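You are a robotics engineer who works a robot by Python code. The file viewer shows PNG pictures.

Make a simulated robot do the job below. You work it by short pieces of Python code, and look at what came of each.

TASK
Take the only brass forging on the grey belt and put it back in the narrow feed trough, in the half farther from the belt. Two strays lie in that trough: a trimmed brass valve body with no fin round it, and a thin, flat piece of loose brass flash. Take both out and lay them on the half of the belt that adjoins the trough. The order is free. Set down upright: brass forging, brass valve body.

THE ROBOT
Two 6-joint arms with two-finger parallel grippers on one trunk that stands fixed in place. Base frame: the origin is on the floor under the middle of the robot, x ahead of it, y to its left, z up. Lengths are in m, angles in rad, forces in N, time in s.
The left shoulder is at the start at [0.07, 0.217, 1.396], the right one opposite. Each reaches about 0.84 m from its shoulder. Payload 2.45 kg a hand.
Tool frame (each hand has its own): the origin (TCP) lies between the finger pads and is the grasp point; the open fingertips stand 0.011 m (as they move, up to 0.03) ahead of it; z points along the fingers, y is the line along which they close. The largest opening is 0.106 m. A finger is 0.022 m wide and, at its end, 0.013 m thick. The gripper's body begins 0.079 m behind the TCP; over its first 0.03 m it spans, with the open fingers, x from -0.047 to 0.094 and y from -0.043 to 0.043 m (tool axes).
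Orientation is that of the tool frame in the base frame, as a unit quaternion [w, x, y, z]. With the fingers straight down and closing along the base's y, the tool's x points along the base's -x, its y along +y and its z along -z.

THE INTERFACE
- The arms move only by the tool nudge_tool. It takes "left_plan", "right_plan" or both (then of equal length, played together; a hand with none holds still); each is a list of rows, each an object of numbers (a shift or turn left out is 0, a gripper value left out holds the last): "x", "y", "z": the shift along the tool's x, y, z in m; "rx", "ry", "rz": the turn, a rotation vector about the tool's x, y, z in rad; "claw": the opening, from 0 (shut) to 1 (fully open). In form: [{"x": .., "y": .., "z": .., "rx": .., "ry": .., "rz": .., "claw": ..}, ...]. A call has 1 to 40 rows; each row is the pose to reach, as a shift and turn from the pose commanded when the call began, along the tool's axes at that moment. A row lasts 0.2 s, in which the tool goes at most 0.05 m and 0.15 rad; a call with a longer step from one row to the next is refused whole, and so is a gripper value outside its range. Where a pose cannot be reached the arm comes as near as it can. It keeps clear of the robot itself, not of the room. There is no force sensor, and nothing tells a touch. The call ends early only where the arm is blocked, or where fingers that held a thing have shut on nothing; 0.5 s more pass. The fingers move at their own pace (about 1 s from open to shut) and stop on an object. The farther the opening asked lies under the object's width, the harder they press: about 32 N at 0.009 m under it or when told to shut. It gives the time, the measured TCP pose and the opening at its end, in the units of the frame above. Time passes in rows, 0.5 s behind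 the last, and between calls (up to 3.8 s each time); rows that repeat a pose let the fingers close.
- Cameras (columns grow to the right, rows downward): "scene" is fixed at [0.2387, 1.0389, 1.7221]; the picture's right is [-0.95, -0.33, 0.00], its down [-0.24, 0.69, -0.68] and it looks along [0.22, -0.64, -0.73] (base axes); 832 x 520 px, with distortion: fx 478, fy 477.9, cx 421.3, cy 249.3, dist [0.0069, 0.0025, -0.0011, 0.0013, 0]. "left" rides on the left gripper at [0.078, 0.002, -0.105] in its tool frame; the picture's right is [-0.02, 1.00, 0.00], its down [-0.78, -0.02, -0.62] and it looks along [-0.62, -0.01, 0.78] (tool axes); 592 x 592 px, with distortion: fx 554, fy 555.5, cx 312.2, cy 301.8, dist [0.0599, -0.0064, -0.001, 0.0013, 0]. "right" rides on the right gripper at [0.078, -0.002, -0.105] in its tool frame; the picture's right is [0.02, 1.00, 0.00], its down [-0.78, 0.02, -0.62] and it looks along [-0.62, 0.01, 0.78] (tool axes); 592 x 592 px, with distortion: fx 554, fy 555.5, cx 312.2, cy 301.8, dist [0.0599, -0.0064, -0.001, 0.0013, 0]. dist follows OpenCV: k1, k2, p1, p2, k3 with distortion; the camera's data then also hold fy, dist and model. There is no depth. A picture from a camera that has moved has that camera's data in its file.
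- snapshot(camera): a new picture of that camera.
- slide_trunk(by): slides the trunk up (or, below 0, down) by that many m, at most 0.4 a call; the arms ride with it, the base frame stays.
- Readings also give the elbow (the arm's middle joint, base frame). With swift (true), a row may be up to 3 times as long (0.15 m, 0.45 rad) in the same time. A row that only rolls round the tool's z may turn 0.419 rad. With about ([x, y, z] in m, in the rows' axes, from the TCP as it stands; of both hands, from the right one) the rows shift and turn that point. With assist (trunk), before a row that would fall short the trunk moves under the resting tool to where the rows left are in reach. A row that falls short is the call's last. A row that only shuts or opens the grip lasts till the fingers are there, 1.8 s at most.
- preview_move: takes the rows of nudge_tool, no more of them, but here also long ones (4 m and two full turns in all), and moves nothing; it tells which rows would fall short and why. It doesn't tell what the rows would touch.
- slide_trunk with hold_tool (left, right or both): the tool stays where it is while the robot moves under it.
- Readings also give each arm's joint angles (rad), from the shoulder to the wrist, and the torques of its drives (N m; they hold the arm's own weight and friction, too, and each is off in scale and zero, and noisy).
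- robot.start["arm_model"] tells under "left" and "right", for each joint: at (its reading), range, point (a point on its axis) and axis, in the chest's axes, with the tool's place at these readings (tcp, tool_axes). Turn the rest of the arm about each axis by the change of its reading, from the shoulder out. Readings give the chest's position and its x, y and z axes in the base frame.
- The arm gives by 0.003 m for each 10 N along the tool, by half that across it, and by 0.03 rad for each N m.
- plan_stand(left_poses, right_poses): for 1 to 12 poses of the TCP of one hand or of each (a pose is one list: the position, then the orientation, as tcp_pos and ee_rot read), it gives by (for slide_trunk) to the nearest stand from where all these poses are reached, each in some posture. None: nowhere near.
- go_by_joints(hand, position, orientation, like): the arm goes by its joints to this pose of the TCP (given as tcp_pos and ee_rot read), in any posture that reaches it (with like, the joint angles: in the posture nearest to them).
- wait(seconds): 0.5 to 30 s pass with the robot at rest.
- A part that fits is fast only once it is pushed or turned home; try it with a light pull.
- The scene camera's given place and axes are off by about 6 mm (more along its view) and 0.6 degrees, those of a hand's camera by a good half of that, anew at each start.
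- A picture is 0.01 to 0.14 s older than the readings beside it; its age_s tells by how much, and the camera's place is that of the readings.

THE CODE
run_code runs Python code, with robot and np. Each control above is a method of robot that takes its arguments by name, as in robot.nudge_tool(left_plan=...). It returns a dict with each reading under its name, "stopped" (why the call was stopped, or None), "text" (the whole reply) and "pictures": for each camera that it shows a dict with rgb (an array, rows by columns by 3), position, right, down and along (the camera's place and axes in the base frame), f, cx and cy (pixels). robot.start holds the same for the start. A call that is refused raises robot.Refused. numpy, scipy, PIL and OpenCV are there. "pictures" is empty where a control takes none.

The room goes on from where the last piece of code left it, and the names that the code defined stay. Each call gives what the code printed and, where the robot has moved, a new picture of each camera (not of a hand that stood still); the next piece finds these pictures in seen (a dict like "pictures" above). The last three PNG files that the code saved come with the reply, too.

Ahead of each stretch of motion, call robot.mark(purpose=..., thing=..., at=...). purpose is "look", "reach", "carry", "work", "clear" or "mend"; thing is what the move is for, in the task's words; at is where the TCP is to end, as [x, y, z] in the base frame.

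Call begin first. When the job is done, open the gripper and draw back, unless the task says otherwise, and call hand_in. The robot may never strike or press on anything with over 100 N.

Request:
begin()

```text
The code runs in /workdir/runs/start0.
time: 0.0
left_tcp_pos: [0.6404, 0.2164, 1.1319]
left_ee_rot: [-0.001, -0.001, 1.0, 0.0]
left_grip_width: 0.1059
left_joint angles: [0.949, 0.0, 0.0, 1.042, 0.0, -1.988, 0.0]
left_joint torques: [21.08, 2.64, -1.1, 8.18, 0.27, -0.37, 0.06]
left_elbow: [0.3284, 0.2167, 1.2465]
right_tcp_pos: [0.6427, -0.2158, 1.1518]
right_ee_rot: [0.0, 0.001, 1.0, 0.0]
right_grip_width: 0.1059
right_joint angles: [0.983, 0.0, 0.0, 1.045, 0.0, -2.025, 0.0]
right_joint torques: [17.95, -0.45, -0.13, 7.8, 0.34, 0.0, -0.08]
right_elbow: [0.3367, -0.2166, 1.2579]
trunk travel left (down, up): [-0.868, 0.072]
chest position: [0.0069, -0.0009, 1.3953]
chest axes: [[1.0, 0.0, -0.0042], [0.0, 1.0, 0.0], [0.0042, 0.0, 1.0]]
at 0 s; pictures: scene, right, left
```

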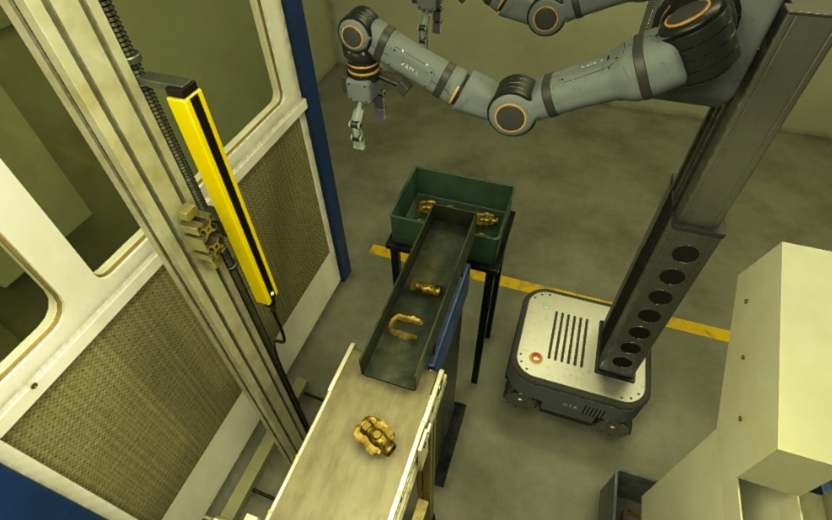

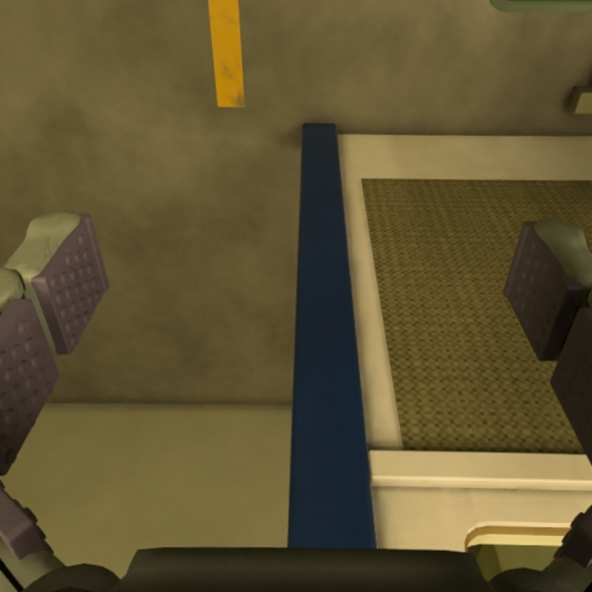

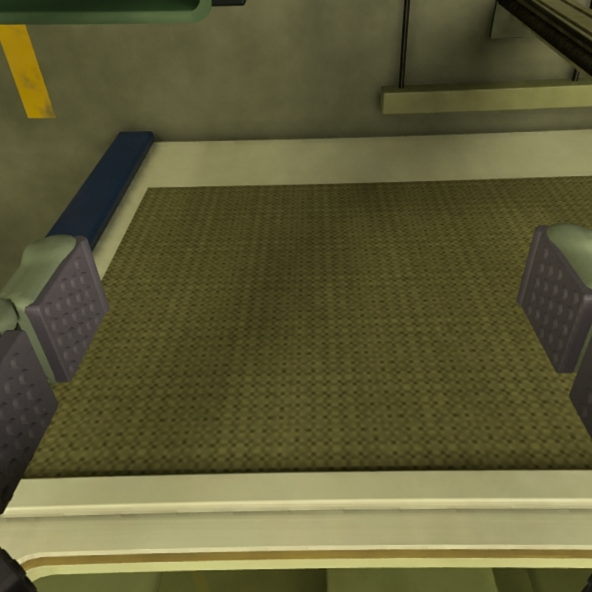

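```python
from PIL import Image
import cv2, json
st=robot.start
print(st.keys())
for k,p in st['pictures'].items():
    print(k,{a:(b if a!='rgb' else b.shape) for a,b in p.items()})
print(json.dumps(st['arm_model'],default=str))
s=st['pictures']['scene']
Image.fromarray(s['rgb'][150:520,260:560]).resize((1200,1480),Image.BICUBIC).save('a.png')
```

```text
dict_keys(['stopped', 'text', 'time', 'left_tcp_pos', 'left_ee_rot', 'left_grip_width', 'left_joint angles', 'left_joint torques', 'left_elbow', 'right_tcp_pos', 'right_ee_rot', 'right_grip_width', 'right_joint angles', 'right_joint torques', 'right_elbow', 'trunk travel left (down, up)', 'chest position', 'chest axes', 'pictures', 'arm_model'])
scene {'position': array([0.2387, 1.0389, 1.7221]), 'right': array([-0.9452, -0.3265,  0.    ]), 'down': array([-0.2396,  0.6937, -0.6792]), 'along': array([ 0.2217, -0.642 , -0.7339]), 'f': 478.0, 'cx': 421.3, 'cy': 249.3, 'fy': 477.9, 'dist': array([ 0.0069,  0.0025, -0.0011,  0.0013,  0.    ]), 'model': 'radial', 'age_s': 0.065, 'rgb': (520, 832, 3)}
right {'position': array([ 0.5643, -0.2185,  1.2581]), 'right': array([-2.030e-02,  9.998e-01, -5.000e-04]), 'down': array([0.7833, 0.0161, 0.6214]), 'along': array([ 0.6213,  0.0122, -0.7835]), 'f': 554.0, 'cx': 312.2, 'cy': 301.8, 'fy': 555.5, 'dist': array([ 0.0599, -0.0064, -0.001 ,  0.0013,  0.    ]), 'model': 'radial', 'age_s': 0.036, 'rgb': (592, 592, 3)}
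left {'position': array([0.5626, 0.2192, 1.2357]), 'right': array([2.250e-02, 9.998e-01, 4.000e-04]), 'down': array([ 0.7841, -0.0179,  0.6205]), 'along': array([ 0.6203, -0.0136, -0.7843]), 'f': 554.0, 'cx': 312.2, 'cy': 301.8, 'fy': 555.5, 'dist': array([ 0.0599, -0.0064, -0.001 ,  0.0013,  0.    ]), 'model': 'radial', 'age_s': 0.035, 'rgb': (592, 592, 3)}
{"left": {"at": [0.94998, -0.00035, 0.0, 1.04179, -0.0007, -1.98863, -0.00035], "range": [[-1.15192, 2.96706], [-0.40143, 2.56563], [0.0, 0.0], [0.03491, 2.51327], [-2.86234, 2.86234], [-2.00713, 0.95993], [-3.00197, 3.00197]], "point": [[0.0641, 0.1476, 0.0007], [0.0641, 0.2166, 0.0007], [0.1369, 0.2166, -0.0509], [0.324, 0.2165, -0.1472], [0.4302, 0.2165, -0.1316], [0.6299, 0.2165, -0.0412], [0.6303, 0.2165, -0.0962]], "axis": [[0.0, -1.0, 0.0], [0.5782, 0.0, 0.8159], [0.0, 0.0, 0.0], [-0.0003, -1.0, 0.0002], [-0.9109, 0.0002, -0.4125], [0.0, -1.0, -0.0004], [-0.0074, -0.0004, 1.0]], "slides": [false, false, false, false, false, false, false], "tcp": [0.6315, 0.2166, -0.2581], "tool_axes": [[-1.0, 0.0004, -0.0074], [0.0004, 1.0, 0.0004], [0.0074, 0.0004, -1.0]]}, "right": {"at": [0.98297, 0.00035, 0.0, 1.04563, 0.0007, -2.02493, 0.0007], "range": [[-1.15192, 2.96706], [-0.40143, 2.56563], [0.0, 0.0], [0.03491, 2.51327], [-2.86234, 2.86234], [-2.00713, 0.95993], [-3.00197, 3.00197]], "point": [[0.0641, -0.1477, 0.0007], [0.0641, -0.2167, 0.0007], [0.1386, -0.2168, -0.0485], [0.3287, -0.2168, -0.1386], [0.4343, -0.2169, -0.1191], [0.6305, -0.2169, -0.0213], [0.6309, -0.2169, -0.0763]], "axis": [[0.0, -1.0, 0.0], [-0.551, 0.0, -0.8345], [0.0, 0.0, 0.0], [-0.0003, -1.0, 0.0002], [0.8951, -0.0002, 0.4458], [0.0, -1.0, -0.0004], [0.0078, 0.0004, -1.0]], "slides": [false, false, false, false, false, false, false], "tcp":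 [0.6322, -0.2168, -0.2383], "tool_axes": [[-1.0, 0.0007, -0.0078], [0.0007, 1.0, 0.0004], [0.0078, 0.0004, -1.0]]}}
at 0 s; pictures: a.png
```

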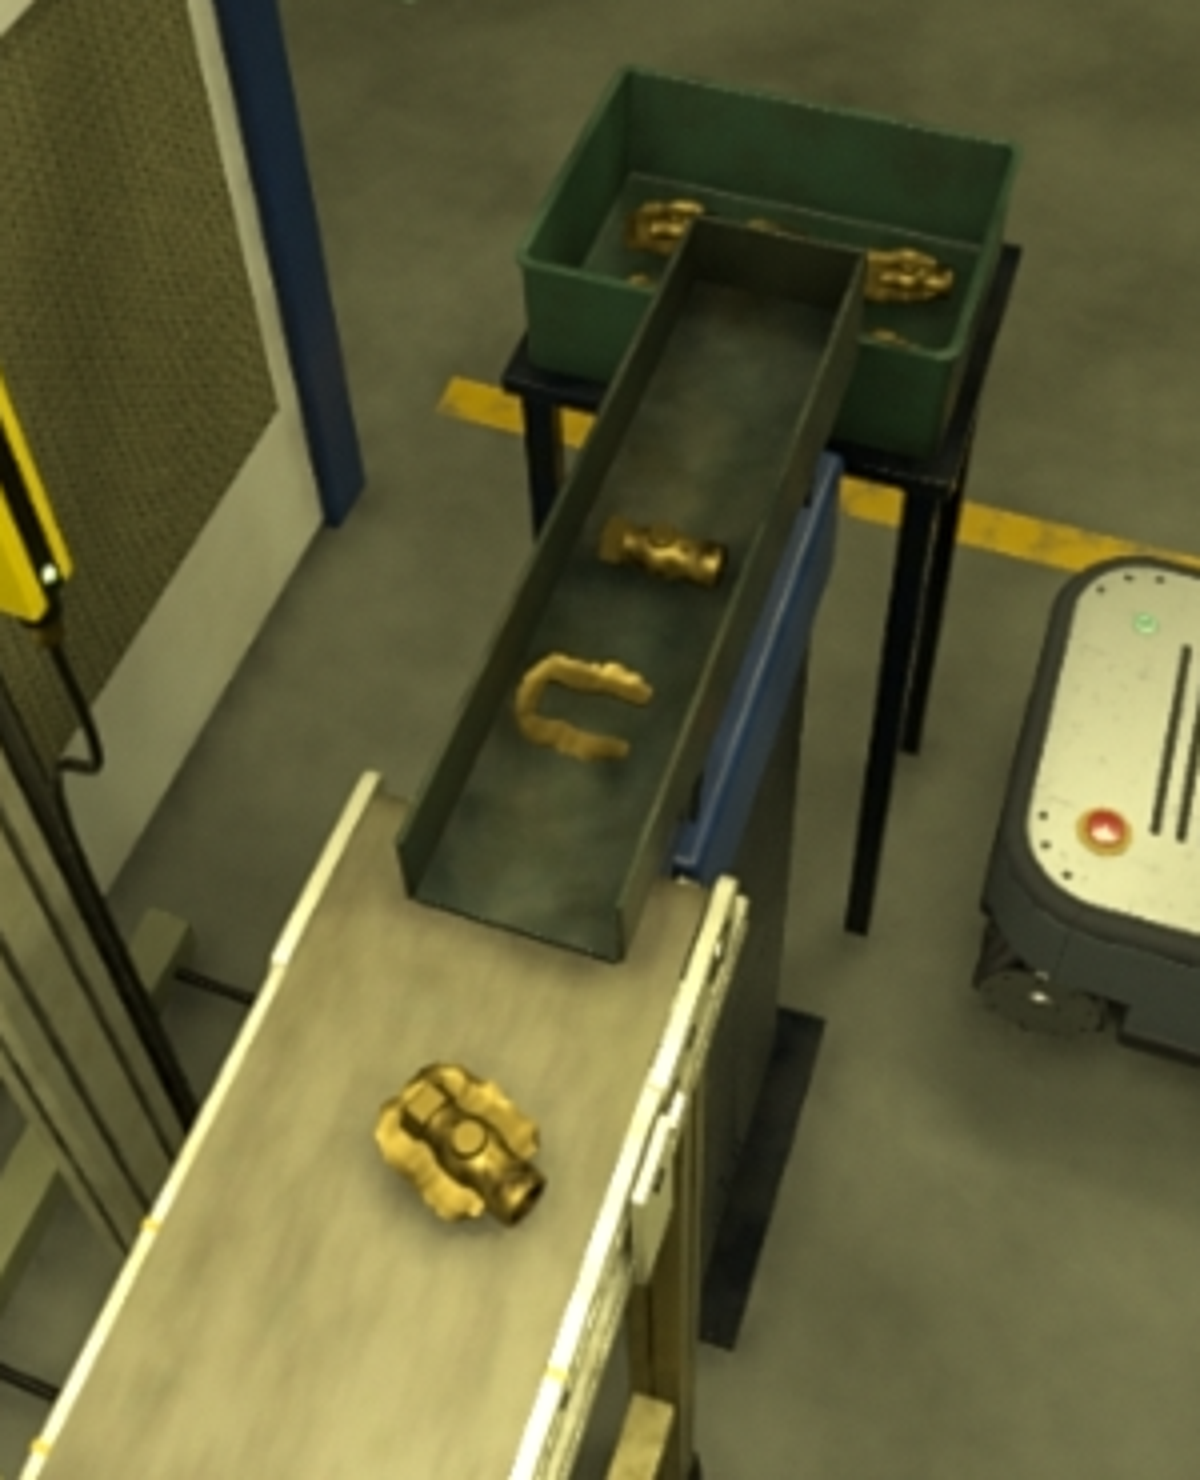

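```python
from scipy.spatial.transform import Rotation as R
def ray(p,u,v):
    K=np.array([[p['f'],0,p['cx']],[0,p['fy'],p['cy']],[0,0,1]])
    x,y=cv2.undistortPoints(np.array([[[u,v]]],float),K,np.array(p['dist']))[0,0]
    d=x*np.array(p['right'])+y*np.array(p['down'])+np.array(p['along'])
    return np.array(p['position']),d/np.linalg.norm(d)
def onz(p,u,v,z):
    o,d=ray(p,u,v); return o+d*(z-o[2])/d[2]
def proj(p,X):
    X=np.atleast_2d(np.array(X,float))-p['position']
    c=np.stack([X@p['right'],X@p['down'],X@p['along']],1)
    K=np.array([[p['f'],0,p['cx']],[0,p['fy'],p['cy']],[0,0,1]])
    return cv2.projectPoints(c,np.zeros(3),np.zeros(3),K,np.array(p['dist']))[0][:,0]
def tri(*obs):
    A=np.zeros((3,3));b=np.zeros(3)
    for p,u,v in obs:
        o,d=ray(p,u,v);M=np.eye(3)-np.outer(d,d);A+=M;b+=M@o
    X=np.linalg.solve(A,b)
    return X,[np.round(proj(p,X)[0]-[u,v],1) for p,u,v in obs]
np.set_printoptions(precision=4,suppress=True)
S0=s;L0=st['pictures']['left'];R0=st['pictures']['right']
def cr(u,v): return (260+(u+.5)/4-.5,150+(v+.5)/4-.5)
print('yellow end',onz(s,*cr(455,378),0),onz(s,*cr(437,408),0),onz(L0,27,117,0),onz(L0,54,117,0),onz(R0,217,107,0),onz(R0,245,107,0))
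print('base plate',onz(s,*cr(824,1020),0),onz(s,*cr(735,1348),0))
print('legs',onz(s,*cr(855,935),0),onz(s,*cr(910,753),0))
for z in (0.6,0.7,0.75,0.8,0.85,0.9):
    print(z)
    for n,(u,v) in dict(tl=(410,897),tr=(618,962),fl=(695,277),fr=(840,305),forg=(465,1140),flash=(580,705),valve=(665,552),beltL=(372,775),beltR=(727,882),binNL=(522,258),binFL=(627,68),binNR=(955,357),binFR=(1018,147)).items():
        print('  ',n,onz(s,*cr(u,v),z))
```

```text
yellow end [ 0.995 -0.423  0.   ] [ 0.9961 -0.3692  0.    ] [ 1.0054 -0.423   0.    ] [ 1.0057 -0.3641  0.    ] [ 1.0083 -0.4248  0.    ] [ 1.0067 -0.3618  0.    ]
base plate [0.3403 0.233  0.    ] [0.3343 0.5363 0.    ]
legs [0.3349 0.1394 0.    ] [ 0.3333 -0.0795  0.    ]
0.6
   tl [0.5791 0.5209 0.6   ]
   tr [0.4373 0.5193 0.6   ]
   fl [ 0.5849 -0.0892  0.6   ]
   fr [ 0.4596 -0.0965  0.6   ]
   forg [0.4848 0.6544 0.6   ]
   flash [0.5267 0.3474 0.6   ]
   valve [0.514  0.1999 0.6   ]
   beltL [0.6401 0.4461 0.6   ]
   beltR [0.3892 0.4439 0.6   ]
   binNL [ 0.7325 -0.0632  0.6   ]
   binFL [ 0.7354 -0.3418  0.6   ]
   binNR [ 0.3552 -0.0685  0.6   ]
   binFR [ 0.3604 -0.3476  0.6   ]
0.7
   tl [0.5487 0.5671 0.7   ]
   tr [0.4196 0.5656 0.7   ]
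   fl [0.554  0.0113 0.7   ]
   fr [0.4399 0.0046 0.7   ]
   forg [0.4629 0.6886 0.7   ]
   flash [0.501 0.409 0.7  ]
   valve [0.4895 0.2747 0.7   ]
   beltL [0.6044 0.4989 0.7   ]
   beltR [0.3758 0.4969 0.7   ]
   binNL [0.6885 0.035  0.7   ]
   binFL [ 0.6911 -0.2187  0.7   ]
   binNR [0.3448 0.0302 0.7   ]
   binFR [ 0.3496 -0.224   0.7   ]
0.75
   tl [0.5336 0.5901 0.75  ]
   tr [0.4108 0.5887 0.75  ]
   fl [0.5386 0.0616 0.75  ]
   fr [0.4301 0.0552 0.75  ]
   forg [0.4519 0.7058 0.75  ]
   flash [0.4882 0.4398 0.75  ]
   valve [0.4772 0.312  0.75  ]
   beltL [0.5865 0.5254 0.75  ]
   beltR [0.3691 0.5234 0.75  ]
   binNL [0.6665 0.0841 0.75  ]
   binFL [ 0.669  -0.1572  0.75  ]
   binNR [0.3396 0.0795 0.75  ]
   binFR [ 0.3442 -0.1622  0.75  ]
0.8
   tl [0.5184 0.6132 0.8   ]
   tr [0.4019 0.6119 0.8   ]
   fl [0.5232 0.1118 0.8   ]
   fr [0.4202 0.1058 0.8   ]
   forg [0.4409 0.7229 0.8   ]
   flash [0.4754 0.4706 0.8   ]
   valve [0.465  0.3494 0.8   ]
   beltL [0.5686 0.5518 0.8   ]
   beltR [0.3624 0.5499 0.8   ]
   binNL [0.6445 0.1332 0.8   ]
   binFL [ 0.6469 -0.0957  0.8   ]
   binNR [0.3344 0.1289 0.8   ]
   binFR [ 0.3387 -0.1005  0.8   ]
0.85
   tl [0.5032 0.6363 0.85  ]
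   tr [0.3931 0.6351 0.85  ]
   fl [0.5078 0.1621 0.85  ]
   fr [0.4104 0.1564 0.85  ]
   forg [0.43 0.74 0.85]
   flash [0.4625 0.5014 0.85  ]
   valve [0.4527 0.3868 0.85  ]
   beltL [0.5507 0.5782 0.85  ]
   beltR [0.3557 0.5764 0.85  ]
   binNL [0.6225 0.1823 0.85  ]
   binFL [ 0.6247 -0.0342  0.85  ]
   binNR [0.3292 0.1782 0.85  ]
   binFR [ 0.3333 -0.0387  0.85  ]
0.9
   tl [0.4881 0.6594 0.9   ]
   tr [0.3842 0.6582 0.9   ]
   fl [0.4923 0.2124 0.9   ]
   fr [0.4006 0.207  0.9   ]
   forg [0.419  0.7572 0.9   ]
   flash [0.4497 0.5322 0.9   ]
   valve [0.4404 0.4242 0.9   ]
   beltL [0.5328 0.6046 0.9   ]
   beltR [0.349 0.603 0.9  ]
   binNL [0.6005 0.2314 0.9   ]
   binFL [0.6026 0.0274 0.9   ]
   binNR [0.324  0.2276 0.9   ]
   binFR [0.3279 0.0231 0.9   ]
at 0 s; pictures: none, as the robot has not moved
```

```python
print(tri((s,*cr(522,258)),(L0,207,17)))
print(tri((s,*cr(627,68)),(R0,494,7)))
a=np.vstack([L0['rgb'][:140],R0['rgb'][:140]])
a=(255*(a/255.)**0.6).astype(np.uint8)
Image.fromarray(a).resize((1776,840),Image.BICUBIC).save('a.png')
b=(255*(s['rgb'][240:520,330:530]/255.)**0.55).astype(np.uint8)
Image.fromarray(b).resize((1000,1400),Image.BICUBIC).save('b.png')
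Image.fromarray(s['rgb']).resize((1664,1040),Image.BICUBIC).save('c.png')
```

```text
(array([0.6443, 0.1438, 0.8102]), [array([-1.5, -0.2]), array([-2.4, -6.8])])
(array([ 0.6466, -0.087 ,  0.8073]), [array([-0.8, -0.3]), array([ 0.1, -4.5])])
at 0 s; pictures: a.png, b.png, c.png
```

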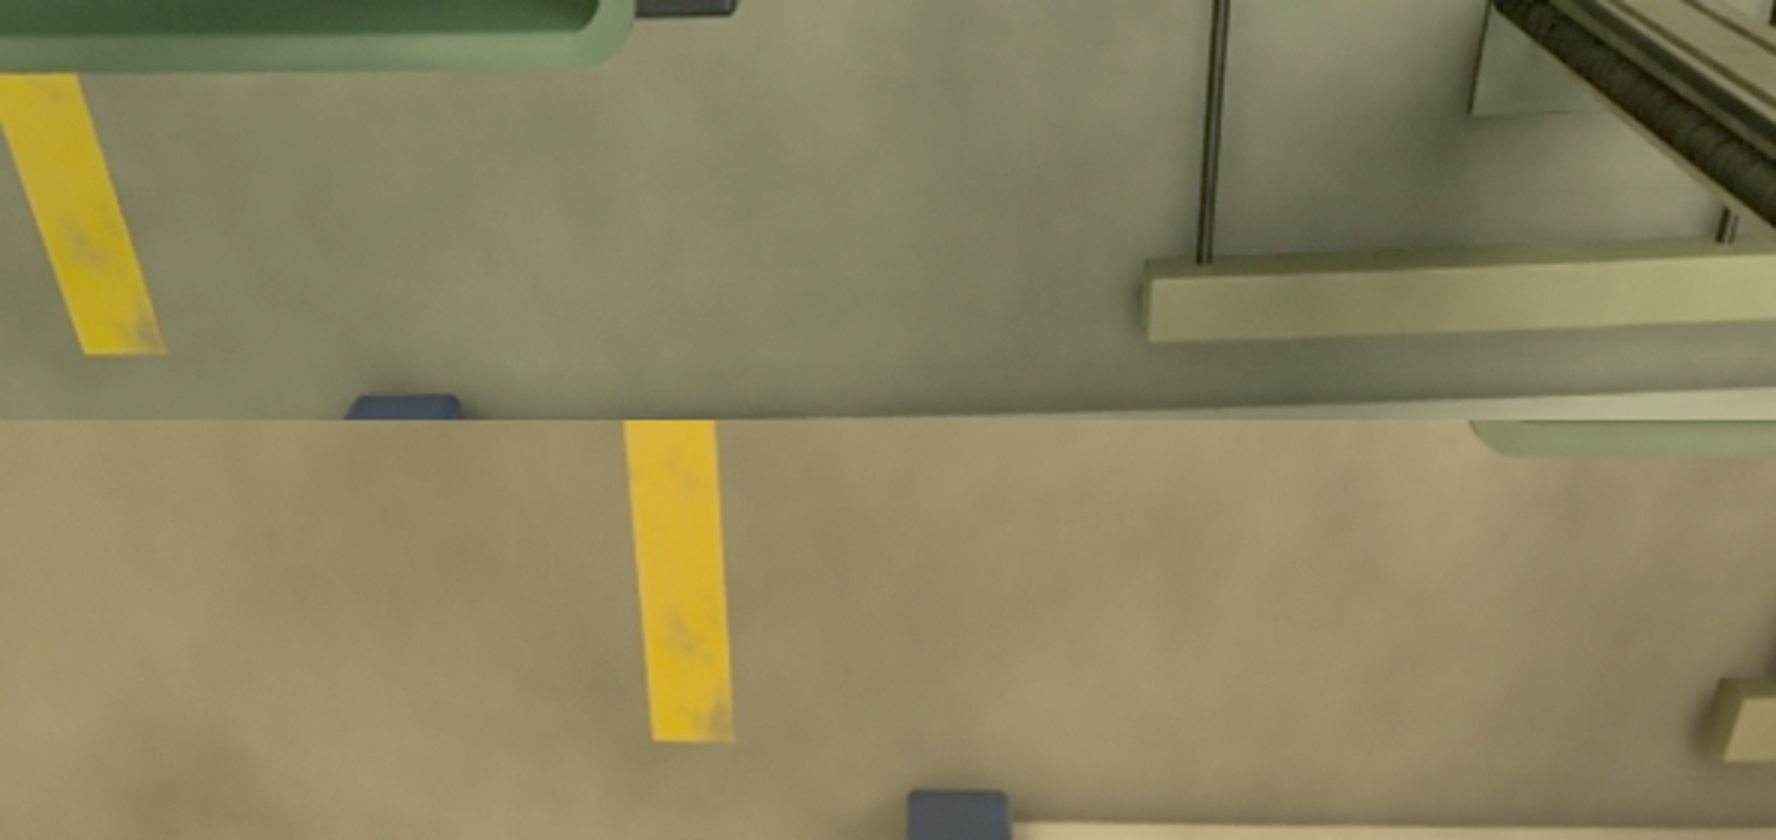

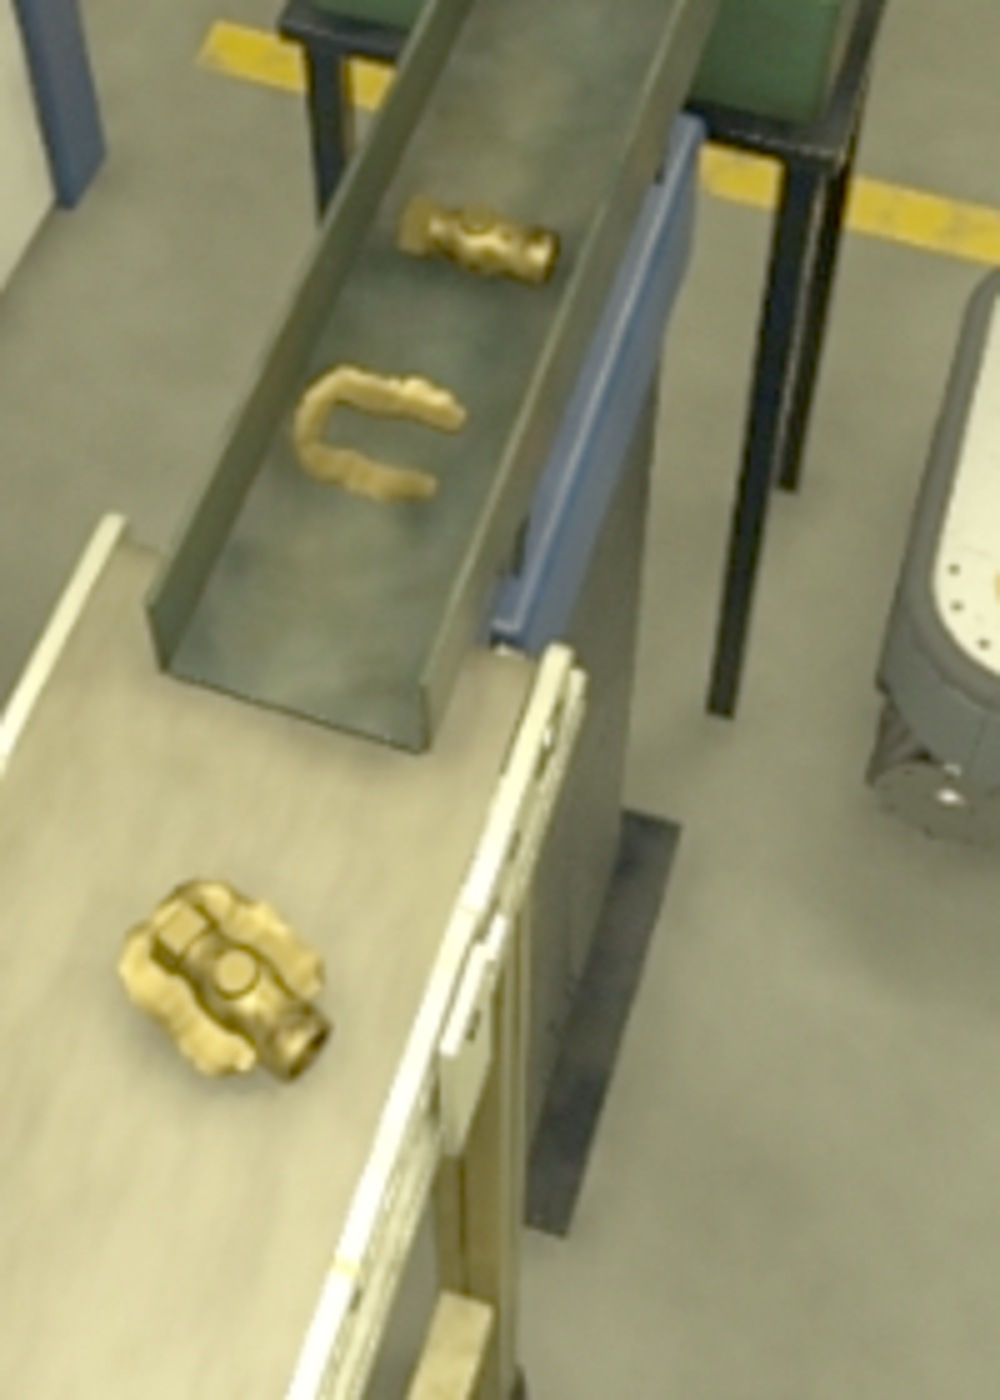

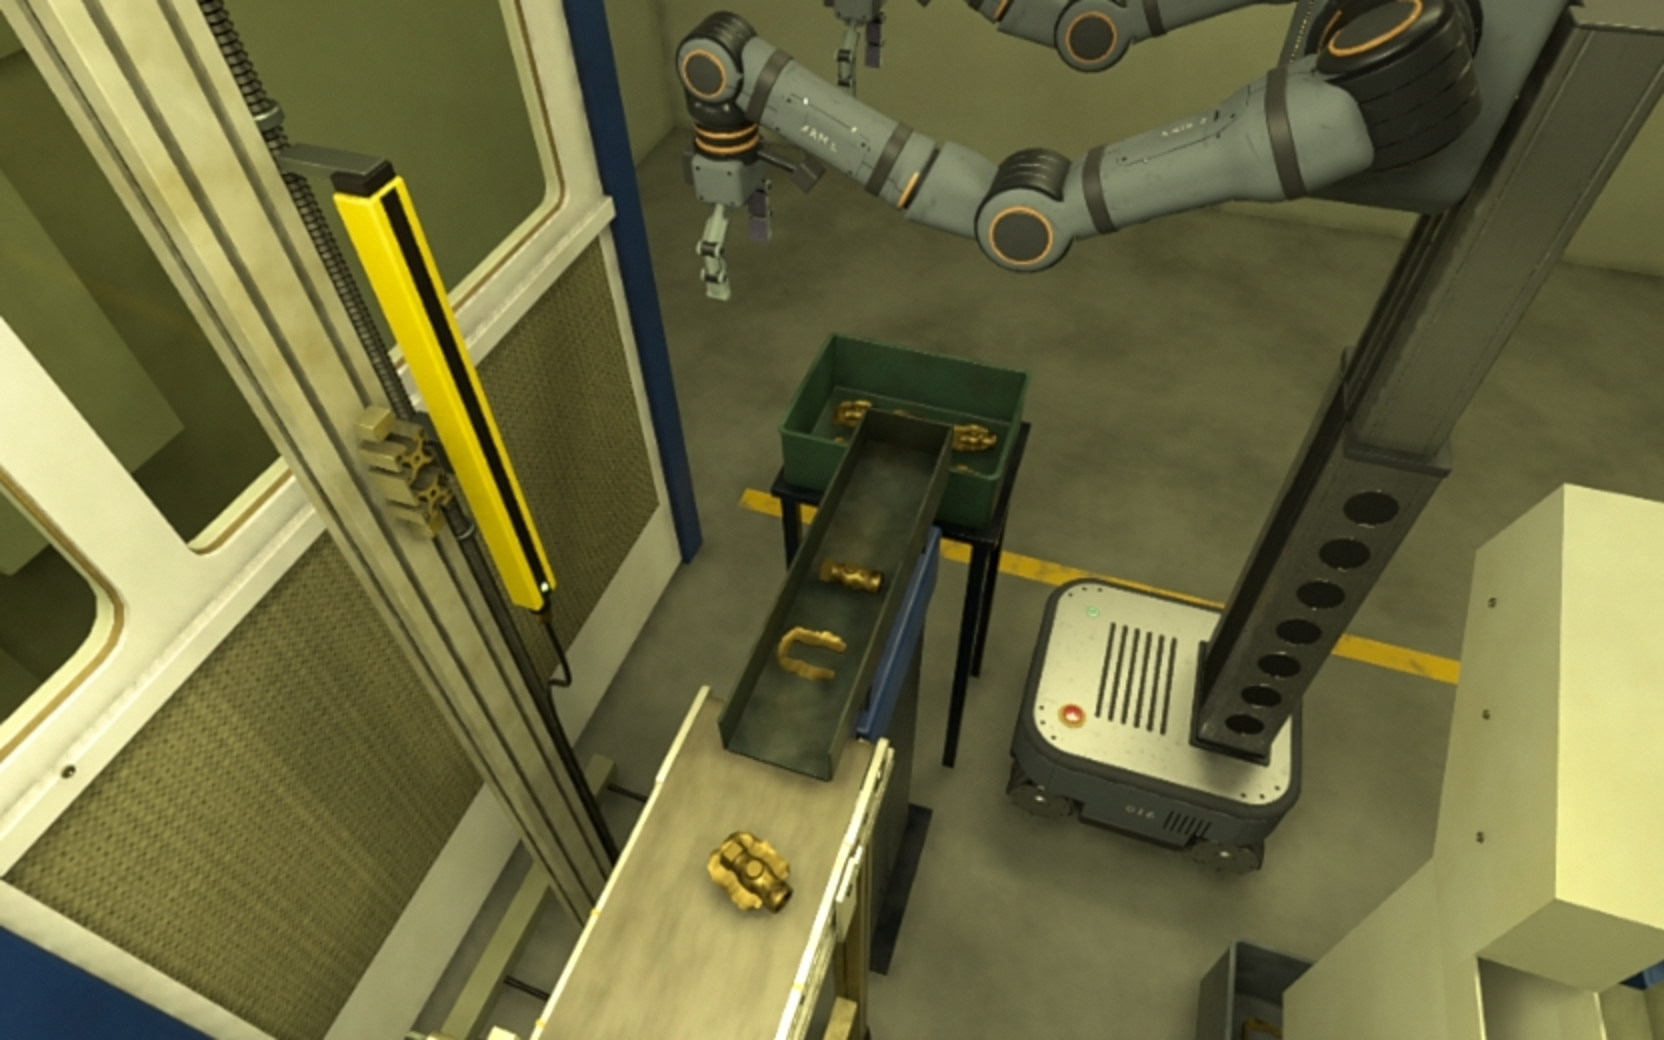

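```python
from scipy.optimize import least_squares
AM=st['arm_model']['left']
def fk(q,chest=None,axes=None):
    chest=np.array(st['chest position'] if chest is None else chest); C=np.array(st['chest axes'] if axes is None else axes).T
    Rm=np.eye(3);t=np.zeros(3);pts=[]
    for i in range(7):
        p=np.array(AM['point'][i]);a=np.array(AM['axis'][i])
        pts.append(chest+C@(Rm@p+t))
        if np.linalg.norm(a)<.5: continue
        Ri=R.from_rotvec(a/np.linalg.norm(a)*(q[i]-AM['at'][i])).as_matrix()
        t=t+Rm@(p-Ri@p);Rm=Rm@Ri
    return chest+C@(Rm@np.array(AM['tcp'])+t),C@Rm@np.array(AM['tool_axes']).T,np.array(pts)
idx=[0,1,3,4,5,6]
lo=np.array(AM['range'])[idx,0];hi=np.array(AM['range'])[idx,1]
def ik(P,Rm,cz,q0):
    ch=[0.0069,-0.0009,cz]
    def f(x):
        q=np.zeros(7);q[idx]=x;p,r,_=fk(q,ch)
        return np.r_[p-P,0.2*R.from_matrix(r@Rm.T).as_rotvec()]
    r=least_squares(f,np.clip(np.array(q0)[idx],lo+1e-4,hi-1e-4),bounds=(lo,hi))
    q=np.zeros(7);q[idx]=r.x
    return q,np.linalg.norm(r.fun),fk(q,ch)[2]
D=np.diag([-1.,1,-1])
def ori(yaw=0,tx=0,ty=0): return R.from_rotvec(np.radians([tx,ty,0])).as_matrix()@R.from_euler('z',yaw,degrees=True).as_matrix()@D
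def quat(M):
    x,y,z,w=R.from_matrix(M).as_quat();return [w,x,y,z]
def mat(q): return R.from_quat([q[1],q[2],q[3],q[0]]).as_matrix()
q0=st['left_joint angles']
print(fk(q0)[:2])
print('forging ends',onz(s,*cr(410,1080),.82),onz(s,*cr(528,1205),.82))
for cz in (1.395,1.3,1.25,1.2,1.15,1.1,1.05):
    print(cz)
    for n,P,M in [('valve',[.46,.36,.84],ori()),('valveH',[.46,.36,1.0],ori()),('flash',[.47,.48,.84],ori()),('far',[.46,.25,.84],ori()),('farH',[.46,.25,.95],ori()),('belt',[.44,.66,.82],ori()),('forg',[.44,.72,.82],ori(-30)),('forgT',[.44,.72,.82],ori(-30,15)),('forg60',[.44,.72,.82],ori(60,13,-7.5))]:
        q,e,pts=ik(np.array(P),M,cz,q0);print('  ',n,q.round(2),round(e,4),'elbow',pts[3].round(3))
print(robot.plan_stand(left_poses=[[.46,.36,.84]+quat(ori()),[.44,.72,.82]+quat(ori(-30))]))
```

```text
(array([0.6372, 0.2158, 1.1341]), array([[-1.    ,  0.0001,  0.0031],
       [ 0.    ,  1.    , -0.    ],
       [-0.0031, -0.    , -1.    ]]))
forging ends [0.4729 0.7116 0.82  ] [0.3974 0.7481 0.82  ]
1.395
   valve [ 0.17  0.35  0.    1.26  0.35 -1.45 -0.1 ] 0.0 elbow [0.146 0.317 1.124]
   valveH [ 0.17  0.54  0.    1.71  0.55 -1.86  0.07] 0.0 elbow [0.144 0.368 1.149]
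   flash [ 0.35  0.53  0.    0.88  0.51 -1.31 -0.34] 0.0 elbow [0.187 0.365 1.164]
   far [ 0.13  0.09  0.    1.38  0.09 -1.51 -0.02] 0.0 elbow [0.14  0.242 1.106]
   farH [ 0.14  0.12  0.    1.71  0.12 -1.85  0.02] 0.0 elbow [0.142 0.252 1.107]
   belt [ 0.64  0.7   0.    0.19  0.62 -0.93 -0.81] 0.043 elbow [0.231 0.408 1.231]
   forg [ 0.62  0.76  0.    0.19  0.67 -0.85 -1.38] 0.0742 elbow [0.22  0.42  1.236]
   forgT [ 0.62  0.7   0.    0.19  0.41 -0.73 -1.2 ] 0.0515 elbow [0.227 0.408 1.228]
   forg60 [ 0.58  0.73  0.    0.19  0.61 -0.67  0.24] 0.0447 elbow [0.218 0.413 1.226]
1.3
   valve [ 0.14  0.46  0.    1.57  0.46 -1.71 -0.  ] 0.0 elbow [0.137 0.347 1.04 ]
   valveH [ 0.25  0.7   0.    1.86  0.79 -2.01  0.22] 0.0079 elbow [0.157 0.407 1.088]
   flash [ 0.25  0.67  0.    1.25  0.64 -1.57 -0.19] 0.0 elbow [0.157 0.4   1.081]
   far [ 0.13  0.12  0.    1.67  0.12 -1.8   0.01] 0.0 elbow [0.139 0.25  1.011]
   farH [ 0.17  0.21  0.    1.93  0.27 -2.01  0.1 ] 0.0214 elbow [0.15  0.279 1.019]
   belt [ 0.81  0.78  0.    0.19  0.54 -1.19 -0.82] 0.0086 elbow [0.244 0.425 1.175]
   forg [ 0.78  0.83  0.    0.19  0.59 -1.09 -1.4 ] 0.0399 elbow [0.232 0.436 1.179]
   forgT [ 0.79  0.78  0.    0.19  0.35 -0.97 -1.26] 0.0135 elbow [0.242 0.424 1.172]
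   forg60 [ 0.75  0.81  0.    0.19  0.55 -0.92  0.2 ] 0.0058 elbow [0.232 0.431 1.171]
1.25
   valve [ 0.16  0.52  0.    1.68  0.53 -1.83  0.06] 0.0 elbow [0.141 0.363 1.   ]
   valveH [ 0.29  0.84  0.    1.93  0.98 -2.01  0.32] 0.0182 elbow [0.156 0.437 1.069]
   flash [ 0.24  0.75  0.    1.38  0.73 -1.67 -0.13] 0.0 elbow [0.152 0.418 1.046]
   far [ 0.17  0.13  0.    1.78  0.14 -1.95  0.03] 0.0 elbow [0.15  0.255 0.965]
   farH [ 0.18  0.41  0.    2.04  0.59 -2.01  0.27] 0.0414 elbow [0.149 0.336 0.988]
   belt [ 0.67  0.84  0.    0.49  0.63 -1.4  -0.73] 0.0 elbow [0.218 0.438 1.114]
   forg [ 0.88  0.87  0.    0.19  0.53 -1.22 -1.41] 0.0265 elbow [0.237 0.443 1.15 ]
   forgT [ 0.78  0.82  0.    0.34  0.37 -1.16 -1.25] 0.0 elbow [0.234 0.434 1.127]
   forg60 [ 0.53  0.9   0.    0.59  0.67 -1.15  0.35] 0.0 elbow [0.189 0.449 1.105]
1.2
   valve [ 0.21  0.58  0.    1.77  0.61 -1.94  0.12] 0.0 elbow [0.151 0.379 0.963]
   valveH [ 0.35  0.97  0.    1.97  1.15 -2.01  0.4 ] 0.0271 elbow [0.157 0.461 1.052]
   flash [ 0.26  0.83  0.    1.47  0.81 -1.77 -0.07] 0.0 elbow [0.152 0.435 1.014]
   far [ 0.18  0.19  0.    1.9   0.23 -2.01  0.08] 0.0164 elbow [0.151 0.272 0.918]
   farH [ 0.23  0.61  0.    2.12  0.87 -2.01  0.44] 0.0534 elbow [0.155 0.386 0.97 ]
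   belt [ 0.57  0.92  0.    0.73  0.74 -1.55 -0.64] 0.0 elbow [0.193 0.453 1.065]
   forg [ 0.99  0.9   0.    0.19  0.45 -1.33 -1.42] 0.016 elbow [0.242 0.449 1.123]
   forgT [ 0.61  0.91  0.    0.67  0.5  -1.37 -1.16] 0.0 elbow [0.2   0.45  1.067]
   forg60 [ 0.42  0.99  0.    0.8   0.76 -1.28  0.44] 0.0 elbow [0.165 0.465 1.065]
1.15
   valve [ 0.25  0.67  0.    1.85  0.75 -2.01  0.19] 0.0055 elbow [0.157 0.401 0.932]
   valveH [ 0.43  1.07  0.    2.    1.3  -2.01  0.45] 0.0368 elbow [0.157 0.477 1.034]
   flash [ 0.31  0.89  0.    1.53  0.89 -1.86 -0.03] 0.0 elbow [0.157 0.448 0.982]
   far [ 0.18  0.37  0.    2.02  0.52 -2.01  0.23] 0.0382 elbow [0.149 0.323 0.883]
   farH [ 0.31  0.76  0.    2.17  1.09 -2.01  0.57] 0.0619 elbow [0.165 0.421 0.954]
   belt [ 0.55  0.99  0.    0.86  0.8  -1.66 -0.58] 0.0 elbow [0.182 0.465 1.027]
   forg [ 1.11  0.92  0.    0.19  0.37 -1.44 -1.43] 0.0084 elbow [0.245 0.453 1.096]
   forgT [ 0.58  0.98  0.    0.81  0.56 -1.49 -1.13] 0.0 elbow [0.187 0.462 1.027]
   forg60 [ 0.39  1.08  0.    0.92  0.83 -1.38  0.49] 0.0 elbow [0.152 0.478 1.033]
1.1
   valve [ 0.28  0.81  0.    1.92  0.94 -2.01  0.3 ] 0.0163 elbow [0.156 0.432 0.912]
   valveH [ 0.52  1.16  0.    2.    1.43 -2.01  0.49] 0.0484 elbow [0.155 0.489 1.012]
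   flash [ 0.39  0.94  0.    1.57  0.94 -1.96  0.  ] 0.0 elbow [0.165 0.456 0.95 ]
   far [ 0.22  0.58  0.    2.11  0.82 -2.01  0.41] 0.0514 elbow [0.154 0.378 0.863]
   farH [ 0.41  0.87  0.    2.19  1.27 -2.01  0.66] 0.0702 elbow [0.174 0.444 0.937]
   belt [ 0.6   1.04  0.    0.93  0.82 -1.77 -0.56] 0.0 elbow [0.18  0.473 0.993]
   forg [ 1.23  0.94  0.    0.19  0.27 -1.54 -1.44] 0.0036 elbow [0.247 0.456 1.07 ]
   forgT [ 0.61  1.03  0.    0.89  0.58 -1.61 -1.13] 0.0 elbow [0.183 0.471 0.992]
   forg60 [ 0.42  1.15  0.    0.99  0.88 -1.48  0.52] 0.0 elbow [0.147 0.488 1.002]
1.05
   valve [ 0.34  0.94  0.    1.97  1.12 -2.01  0.38] 0.0253 elbow [0.157 0.457 0.895]
   valveH [ 0.61  1.23  0.    1.99  1.53 -2.01  0.51] 0.0626 elbow [0.152 0.496 0.986]
   flash [ 0.45  1.02  0.    1.62  1.04 -2.01  0.05] 0.0075 elbow [0.165 0.469 0.923]
   far [ 0.29  0.73  0.    2.16  1.05 -2.01  0.55] 0.0602 elbow [0.163 0.415 0.847]
   farH [ 0.52  0.96  0.    2.19  1.41 -2.01  0.73] 0.0801 elbow [0.182 0.459 0.917]
   belt [ 0.69  1.07  0.    0.96  0.79 -1.88 -0.56] 0.0 elbow [0.185 0.476 0.958]
   forg [ 1.37  0.95  0.    0.19  0.17 -1.63 -1.45] 0.0015 elbow [0.248 0.457 1.044]
   forgT [ 0.69  1.06  0.    0.93  0.55 -1.71 -1.15] 0.0 elbow [0.187 0.475 0.957]
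   forg60 [ 0.5   1.19  0.    1.03  0.87 -1.58  0.51] 0.0 elbow [0.149 0.492 0.968]
{'stopped': None, 'text': 'by: None', 'by': None, 'pictures': {}}
at 0 s; pictures: scene
```

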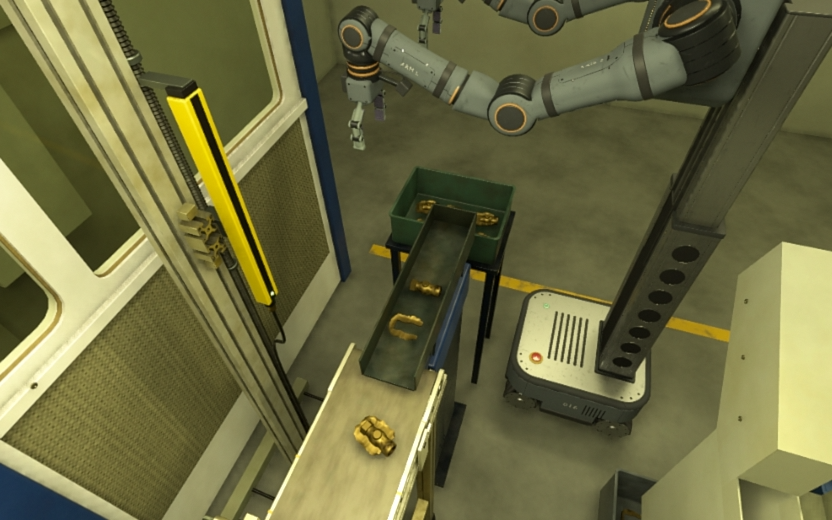

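```python
def azi(o1,o2):
    a,da=ray(*o1);b,db=ray(*o2);t=np.linalg.solve(np.c_[da[:2],-db[:2]],(b-a)[:2]);return a[:2]+t[0]*da[:2]
print('conduit',azi((s,135,60),(L0,560,42)),'plate',onz(L0,491,38,0))
from scipy.spatial.transform import Slerp
def oriT(yaw,tilt): return R.from_euler('z',yaw,degrees=True).as_matrix()@R.from_euler('y',-tilt,degrees=True).as_matrix()@D
cmd=dict(p=np.array(st['left_tcp_pos']),M=mat(st['left_ee_rot']),c=1.0)
last=st
def path(wps,v=0.04,w=0.11,blend=0.04,ease=True):
    # wps: (pos, M, claw); smooth path with rounded corners and soft ends
    P=np.array([cmd['p']]+[np.array(a[0],float) for a in wps]);Ms=[cmd['M']];Cs=[cmd['c']]
    for a in wps:
        Ms.append(Ms[-1] if a[1] is None else a[1]);Cs.append(Cs[-1] if a[2] is None else a[2])
    seg=[max(np.linalg.norm(P[i+1]-P[i]),R.from_matrix(Ms[i+1]@Ms[i].T).magnitude()*v/w,1e-4) for i in range(len(wps))]
    S=np.r_[0,np.cumsum(seg)];T=S[-1];sl=Slerp(S,R.from_matrix(np.array(Ms)))
    n=max(2,int(np.ceil(T/v))+2) if ease else max(1,int(np.ceil(T/v)))
    wt=np.ones(n)
    if ease:
        wt=np.minimum(1,np.minimum((np.arange(n)+1)/2.6,(n-np.arange(n))/3.2))
    ss=np.minimum(np.cumsum(wt)/wt.sum()*T,T);out=[]
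    for x in ss:
        b=min(blend,x,T-x);xs=np.linspace(x-b,x+b,21)
        p=np.array([np.interp(xs,S,P[:,k]).mean() for k in range(3)])
        out.append((p,sl(x).as_matrix(),float(np.interp(x,S,Cs))))
    return out
def rows(ps):
    o=[]
    for p,M,c in ps:
        d=cmd['M'].T@(p-cmd['p']);r=R.from_matrix(cmd['M'].T@M).as_rotvec()
        o.append(dict(x=float(d[0]),y=float(d[1]),z=float(d[2]),rx=float(r[0]),ry=float(r[1]),rz=float(r[2]),claw=float(np.clip(c,0,1))))
    return o
def rep(r):
    global last;last=r
    print('stopped',r['stopped'],'t',r['time'],'tcp',r['left_tcp_pos'],'cmd',cmd['p'],'roterr',R.from_matrix(mat(r['left_ee_rot'])@cmd['M'].T).as_rotvec(),'grip',r['left_grip_width'])
    print('  q',r['left_joint angles'],'tau',r['left_joint torques'],'chest',r['chest position'],'elbow',r['left_elbow'])
def play(ps):
    r=robot.nudge_tool(left_plan=rows(ps))
    cmd.update(p=ps[-1][0].copy(),M=ps[-1][1].copy(),c=ps[-1][2]);rep(r)
    if r['stopped']: print(r['text'])
    return r
def check(ps,cz=None):
    q=last['left_joint angles'];cz=last['chest position'][2] if cz is None else cz
    for p,M,c in ps:
        q,e,pts=ik(p,M,cz,q);print(p.round(3),round(c,2),q.round(2),round(e,4),pts[3].round(2))
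    print(robot.preview_move(left_plan=rows(ps))['text'])
ps=path([([0.413,0.685,1.165],oriT(64,16),1.0)],v=0.045)
check(ps)
```

```text
conduit [0.7941 0.5847] plate [0.8651 0.577  0.    ]
[0.633 0.231 1.133] 1.0 [ 0.93  0.03  0.    1.08  0.01 -2.    0.02] 0.0 [0.33 0.22 1.24]
[0.619 0.261 1.135] 1.0 [ 0.87  0.1   0.    1.18  0.05 -2.01  0.06] 0.0076 [0.32 0.24 1.23]
[0.6   0.3   1.138] 1.0 [ 0.78  0.2   0.    1.31  0.14 -2.01  0.13] 0.0158 [0.3  0.27 1.21]
[0.581 0.339 1.141] 1.0 [ 0.7   0.32  0.    1.43  0.26 -2.01  0.22] 0.0185 [0.28 0.31 1.2 ]
[0.562 0.378 1.143] 1.0 [ 0.63  0.46  0.    1.51  0.39 -2.01  0.32] 0.0159 [0.25 0.35 1.2 ]
[0.543 0.417 1.146] 1.0 [ 0.58  0.59  0.    1.55  0.5  -2.01  0.42] 0.009 [0.23 0.38 1.21]
[0.524 0.456 1.149] 1.0 [ 0.55  0.71  0.    1.55  0.58 -2.    0.5 ] 0.0 [0.21 0.41 1.22]
[0.505 0.495 1.152] 1.0 [ 0.47  0.86  0.    1.56  0.72 -1.93  0.6 ] 0.0 [0.19 0.44 1.24]
[0.486 0.534 1.154] 1.0 [ 0.38  1.03  0.    1.55  0.86 -1.82  0.69] 0.0 [0.16 0.47 1.26]
[0.467 0.573 1.157] 1.0 [ 0.27  1.2   0.    1.53  1.01 -1.69  0.77] 0.0 [0.13 0.49 1.3 ]
[0.448 0.612 1.16 ] 1.0 [ 0.08  1.42  0.    1.48  1.22 -1.49  0.85] 0.0 [0.1  0.51 1.35]
[0.431 0.648 1.162] 1.0 [-0.07  1.57  0.    1.39  1.38 -1.36  0.87] 0.005 [0.1  0.51 1.39]
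[0.419 0.673 1.164] 1.0 [-0.07  1.57  0.    1.31  1.38 -1.36  0.86] 0.0082 [0.1  0.51 1.39]
[0.413 0.685 1.165] 1.0 [-0.06  1.57  0.    1.27  1.38 -1.35  0.85] 0.0093 [0.1  0.51 1.39]
left hand would fall short: row 2, 3, 4, 5, 6, 7, 8, 9, 10, 11, 12, 13, 14 (row 2: joint 5 at its end (1 is at the shoulder); short by 0.021 m and 0.052 rad; the last pose is in reach with the trunk moved by -0.15 m; with assist the robot looks for a place from which the rows are in reach)
at 0 s; pictures: scene
```

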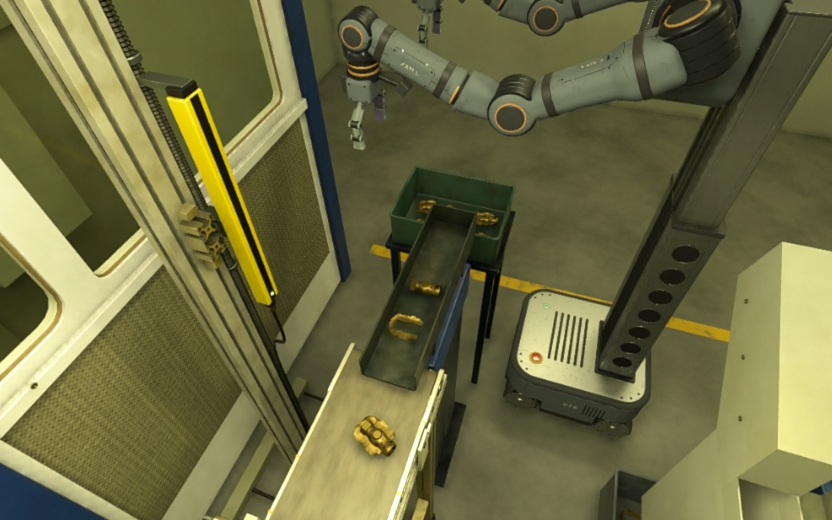

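```python
ps=path([([0.55,0.40,1.095],oriT(25,11),1.0),([0.413,0.685,1.095],oriT(64,16),1.0)],v=0.043,blend=0.08)
check(ps)
for cz in (1.28,1.26,1.24):
    for P in ([.436,.73,.825],[.445,.715,.79],[.425,.745,.87]):
        q,e,pts=ik(np.array(P),oriT(64,16),cz,q0);print(cz,P,q.round(2),round(e,4))
```

```text
[0.634 0.23  1.129] 1.0 [ 0.92  0.03  0.    1.08  0.02 -1.99  0.02] 0.0 [0.33 0.22 1.24]
[0.62  0.257 1.124] 1.0 [ 0.84  0.09  0.    1.2   0.06 -2.    0.06] 0.0 [0.31 0.24 1.22]
[0.603 0.293 1.117] 1.0 [ 0.75  0.18  0.    1.33  0.13 -2.    0.12] 0.0 [0.29 0.27 1.2 ]
[0.585 0.328 1.109] 1.0 [ 0.66  0.28  0.    1.43  0.22 -1.99  0.2 ] 0.0 [0.27 0.3  1.19]
[0.568 0.364 1.103] 1.0 [ 0.57  0.4   0.    1.51  0.33 -1.95  0.3 ] 0.0 [0.24 0.33 1.18]
[0.55  0.4   1.099] 1.0 [ 0.48  0.54  0.    1.58  0.45 -1.88  0.4 ] 0.0 [0.22 0.37 1.18]
[0.533 0.436 1.096] 1.0 [ 0.42  0.67  0.    1.59  0.56 -1.83  0.5 ] 0.0 [0.19 0.4  1.19]
[0.515 0.472 1.095] 1.0 [ 0.35  0.8   0.    1.6   0.67 -1.76  0.59] 0.0 [0.17 0.43 1.21]
[0.498 0.508 1.095] 1.0 [ 0.27  0.94  0.    1.58  0.79 -1.68  0.68] 0.0 [0.15 0.46 1.23]
[0.481 0.544 1.095] 1.0 [ 0.19  1.08  0.    1.56  0.9  -1.58  0.75] 0.0 [0.13 0.48 1.26]
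[0.463 0.581 1.095] 1.0 [ 0.09  1.21  0.    1.51  1.02 -1.47  0.82] 0.0 [0.11 0.49 1.29]
[0.446 0.617 1.095] 1.0 [-0.03  1.35  0.    1.46  1.16 -1.35  0.87] 0.0 [0.1  0.51 1.33]
[0.429 0.651 1.095] 1.0 [-0.19  1.5   0.    1.38  1.32 -1.2   0.91] 0.0 [0.1  0.51 1.37]
[0.418 0.674 1.095] 1.0 [-0.28  1.57  0.    1.32  1.42 -1.13  0.91] 0.001 [0.1  0.51 1.39]
[0.413 0.685 1.095] 1.0 [-0.28  1.57  0.    1.29  1.43 -1.12  0.9 ] 0.0014 [0.1  0.51 1.39]
left hand would fall short: row 15 (row 15: the arm can't take that pose from this posture; short by 0.015 m and 0.035 rad; the last pose is in reach with the trunk moved by 0.05 m; with assist the robot looks for a place from which the rows are in reach)
1.28 [0.436, 0.73, 0.825] [ 0.79  0.84  0.    0.19  0.51 -0.97  0.27] 0.0
1.28 [0.445, 0.715, 0.79] [ 0.74  0.79  0.    0.19  0.5  -0.89  0.31] 0.0069
1.28 [0.425, 0.745, 0.87] [ 0.54  0.95  0.    0.57  0.68 -1.16  0.38] 0.0
1.26 [0.436, 0.73, 0.825] [ 0.58  0.89  0.    0.5   0.62 -1.11  0.39] 0.0
1.26 [0.445, 0.715, 0.79] [ 0.78  0.8   0.    0.19  0.49 -0.94  0.31] 0.0001
1.26 [0.425, 0.745, 0.87] [ 0.49  0.99  0.    0.66  0.72 -1.22  0.42] 0.0
1.24 [0.436, 0.73, 0.825] [ 0.51  0.93  0.    0.63  0.66 -1.18  0.44] 0.0
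1.24 [0.445, 0.715, 0.79] [ 0.57  0.85  0.    0.51  0.59 -1.09  0.42] 0.0
1.24 [0.425, 0.745, 0.87] [ 0.45  1.02  0.    0.74  0.76 -1.27  0.45] 0.0
at 0 s; pictures: scene
```

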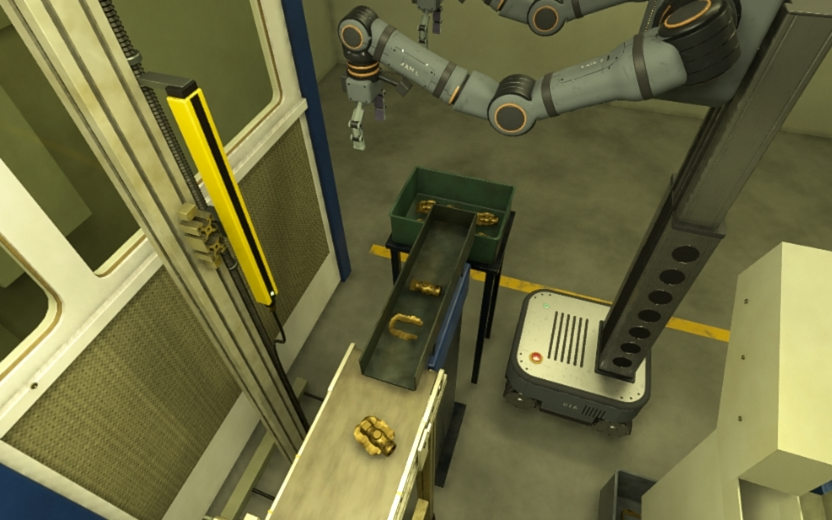

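```python
ps=path([([0.55,0.39,1.093],oriT(25,11),1.0),([0.41,0.655,1.075],oriT(64,16),1.0)],v=0.043,blend=0.08)
t=robot.preview_move(left_plan=rows(ps))['text'];print(t)
if 'fall short:' not in t:
    robot.mark(purpose='reach',thing='brass forging',at=[0.436,0.73,0.83])
    r=play(ps)
```

```text
left hand would fall short: row 12, 13, 14 (row 12: the arm can't take that pose from this posture; short by 0.007 m and 0.017 rad; the last pose is in reach with the trunk moved by 0.05 m; with assist the robot looks for a place from which the rows are in reach)
at 0 s; pictures: scene
```

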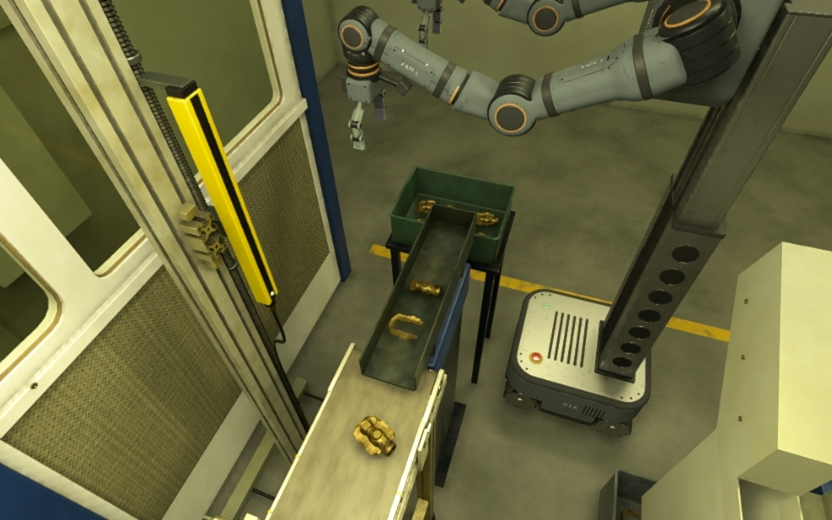

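```python
for e in ([0.415,0.66,1.05],[0.415,0.66,1.03],[0.415,0.66,1.01]):
    ps=path([([0.55,0.39,1.085],oriT(25,11),1.0),(e,oriT(64,16),1.0)],v=0.043,blend=0.08)
    print(e,ik(np.array(e),oriT(64,16),1.395,q0)[0],robot.preview_move(left_plan=rows(ps))['text'])
```

```text
[0.415, 0.66, 1.05] [-0.1819  1.3756  0.      1.3467  1.1869 -1.1819  0.9624] every row is in reach
[0.415, 0.66, 1.03] [-0.1158  1.2746  0.      1.3133  1.086  -1.2093  0.9283] every row is in reach
[0.415, 0.66, 1.01] [-0.0694  1.1941  0.      1.2747  1.0079 -1.2151  0.896 ] every row is in reach
at 0 s; pictures: scene
```

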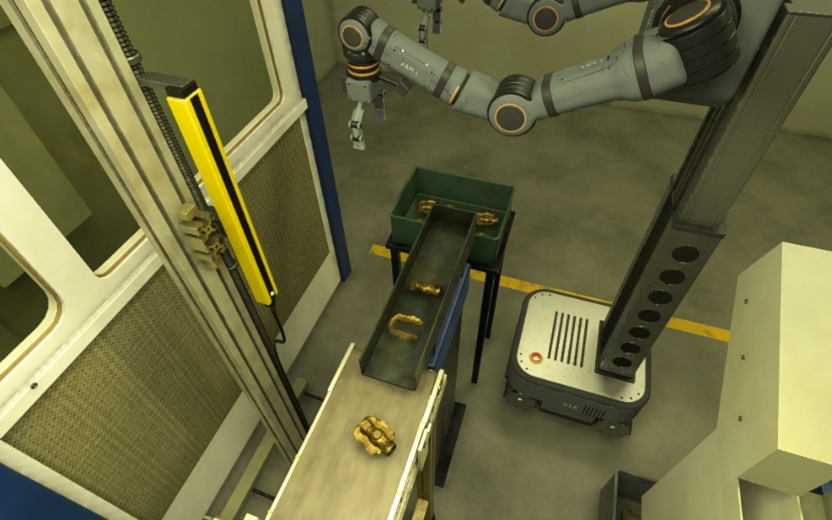

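```python
ps=path([([0.55,0.39,1.085],oriT(25,11),1.0),([0.42,0.675,1.048],oriT(64,16),1.0)],v=0.043,blend=0.08)
t=robot.preview_move(left_plan=rows(ps))['text'];print(t)
if t.startswith('every'):
    robot.mark(purpose='reach',thing='brass forging',at=[0.436,0.73,0.83])
    r=play(ps)
```

```text
every row is in reach
stopped None t 4.3 tcp [0.4201, 0.6759, 1.0482] cmd [0.42  0.675 1.048] roterr [ 0.004  -0.004  -0.0063] grip 0.1059
  q [-0.091, 1.309, 0.0, 1.285, 1.122, -1.22, 0.888] tau [8.33, 20.38, -1.16, 2.58, 0.07, -0.02, 0.1] chest [0.0041, 0.0021, 1.3949] elbow [0.0931, 0.5066, 1.3158]
at 4 s; pictures: scene, left
```

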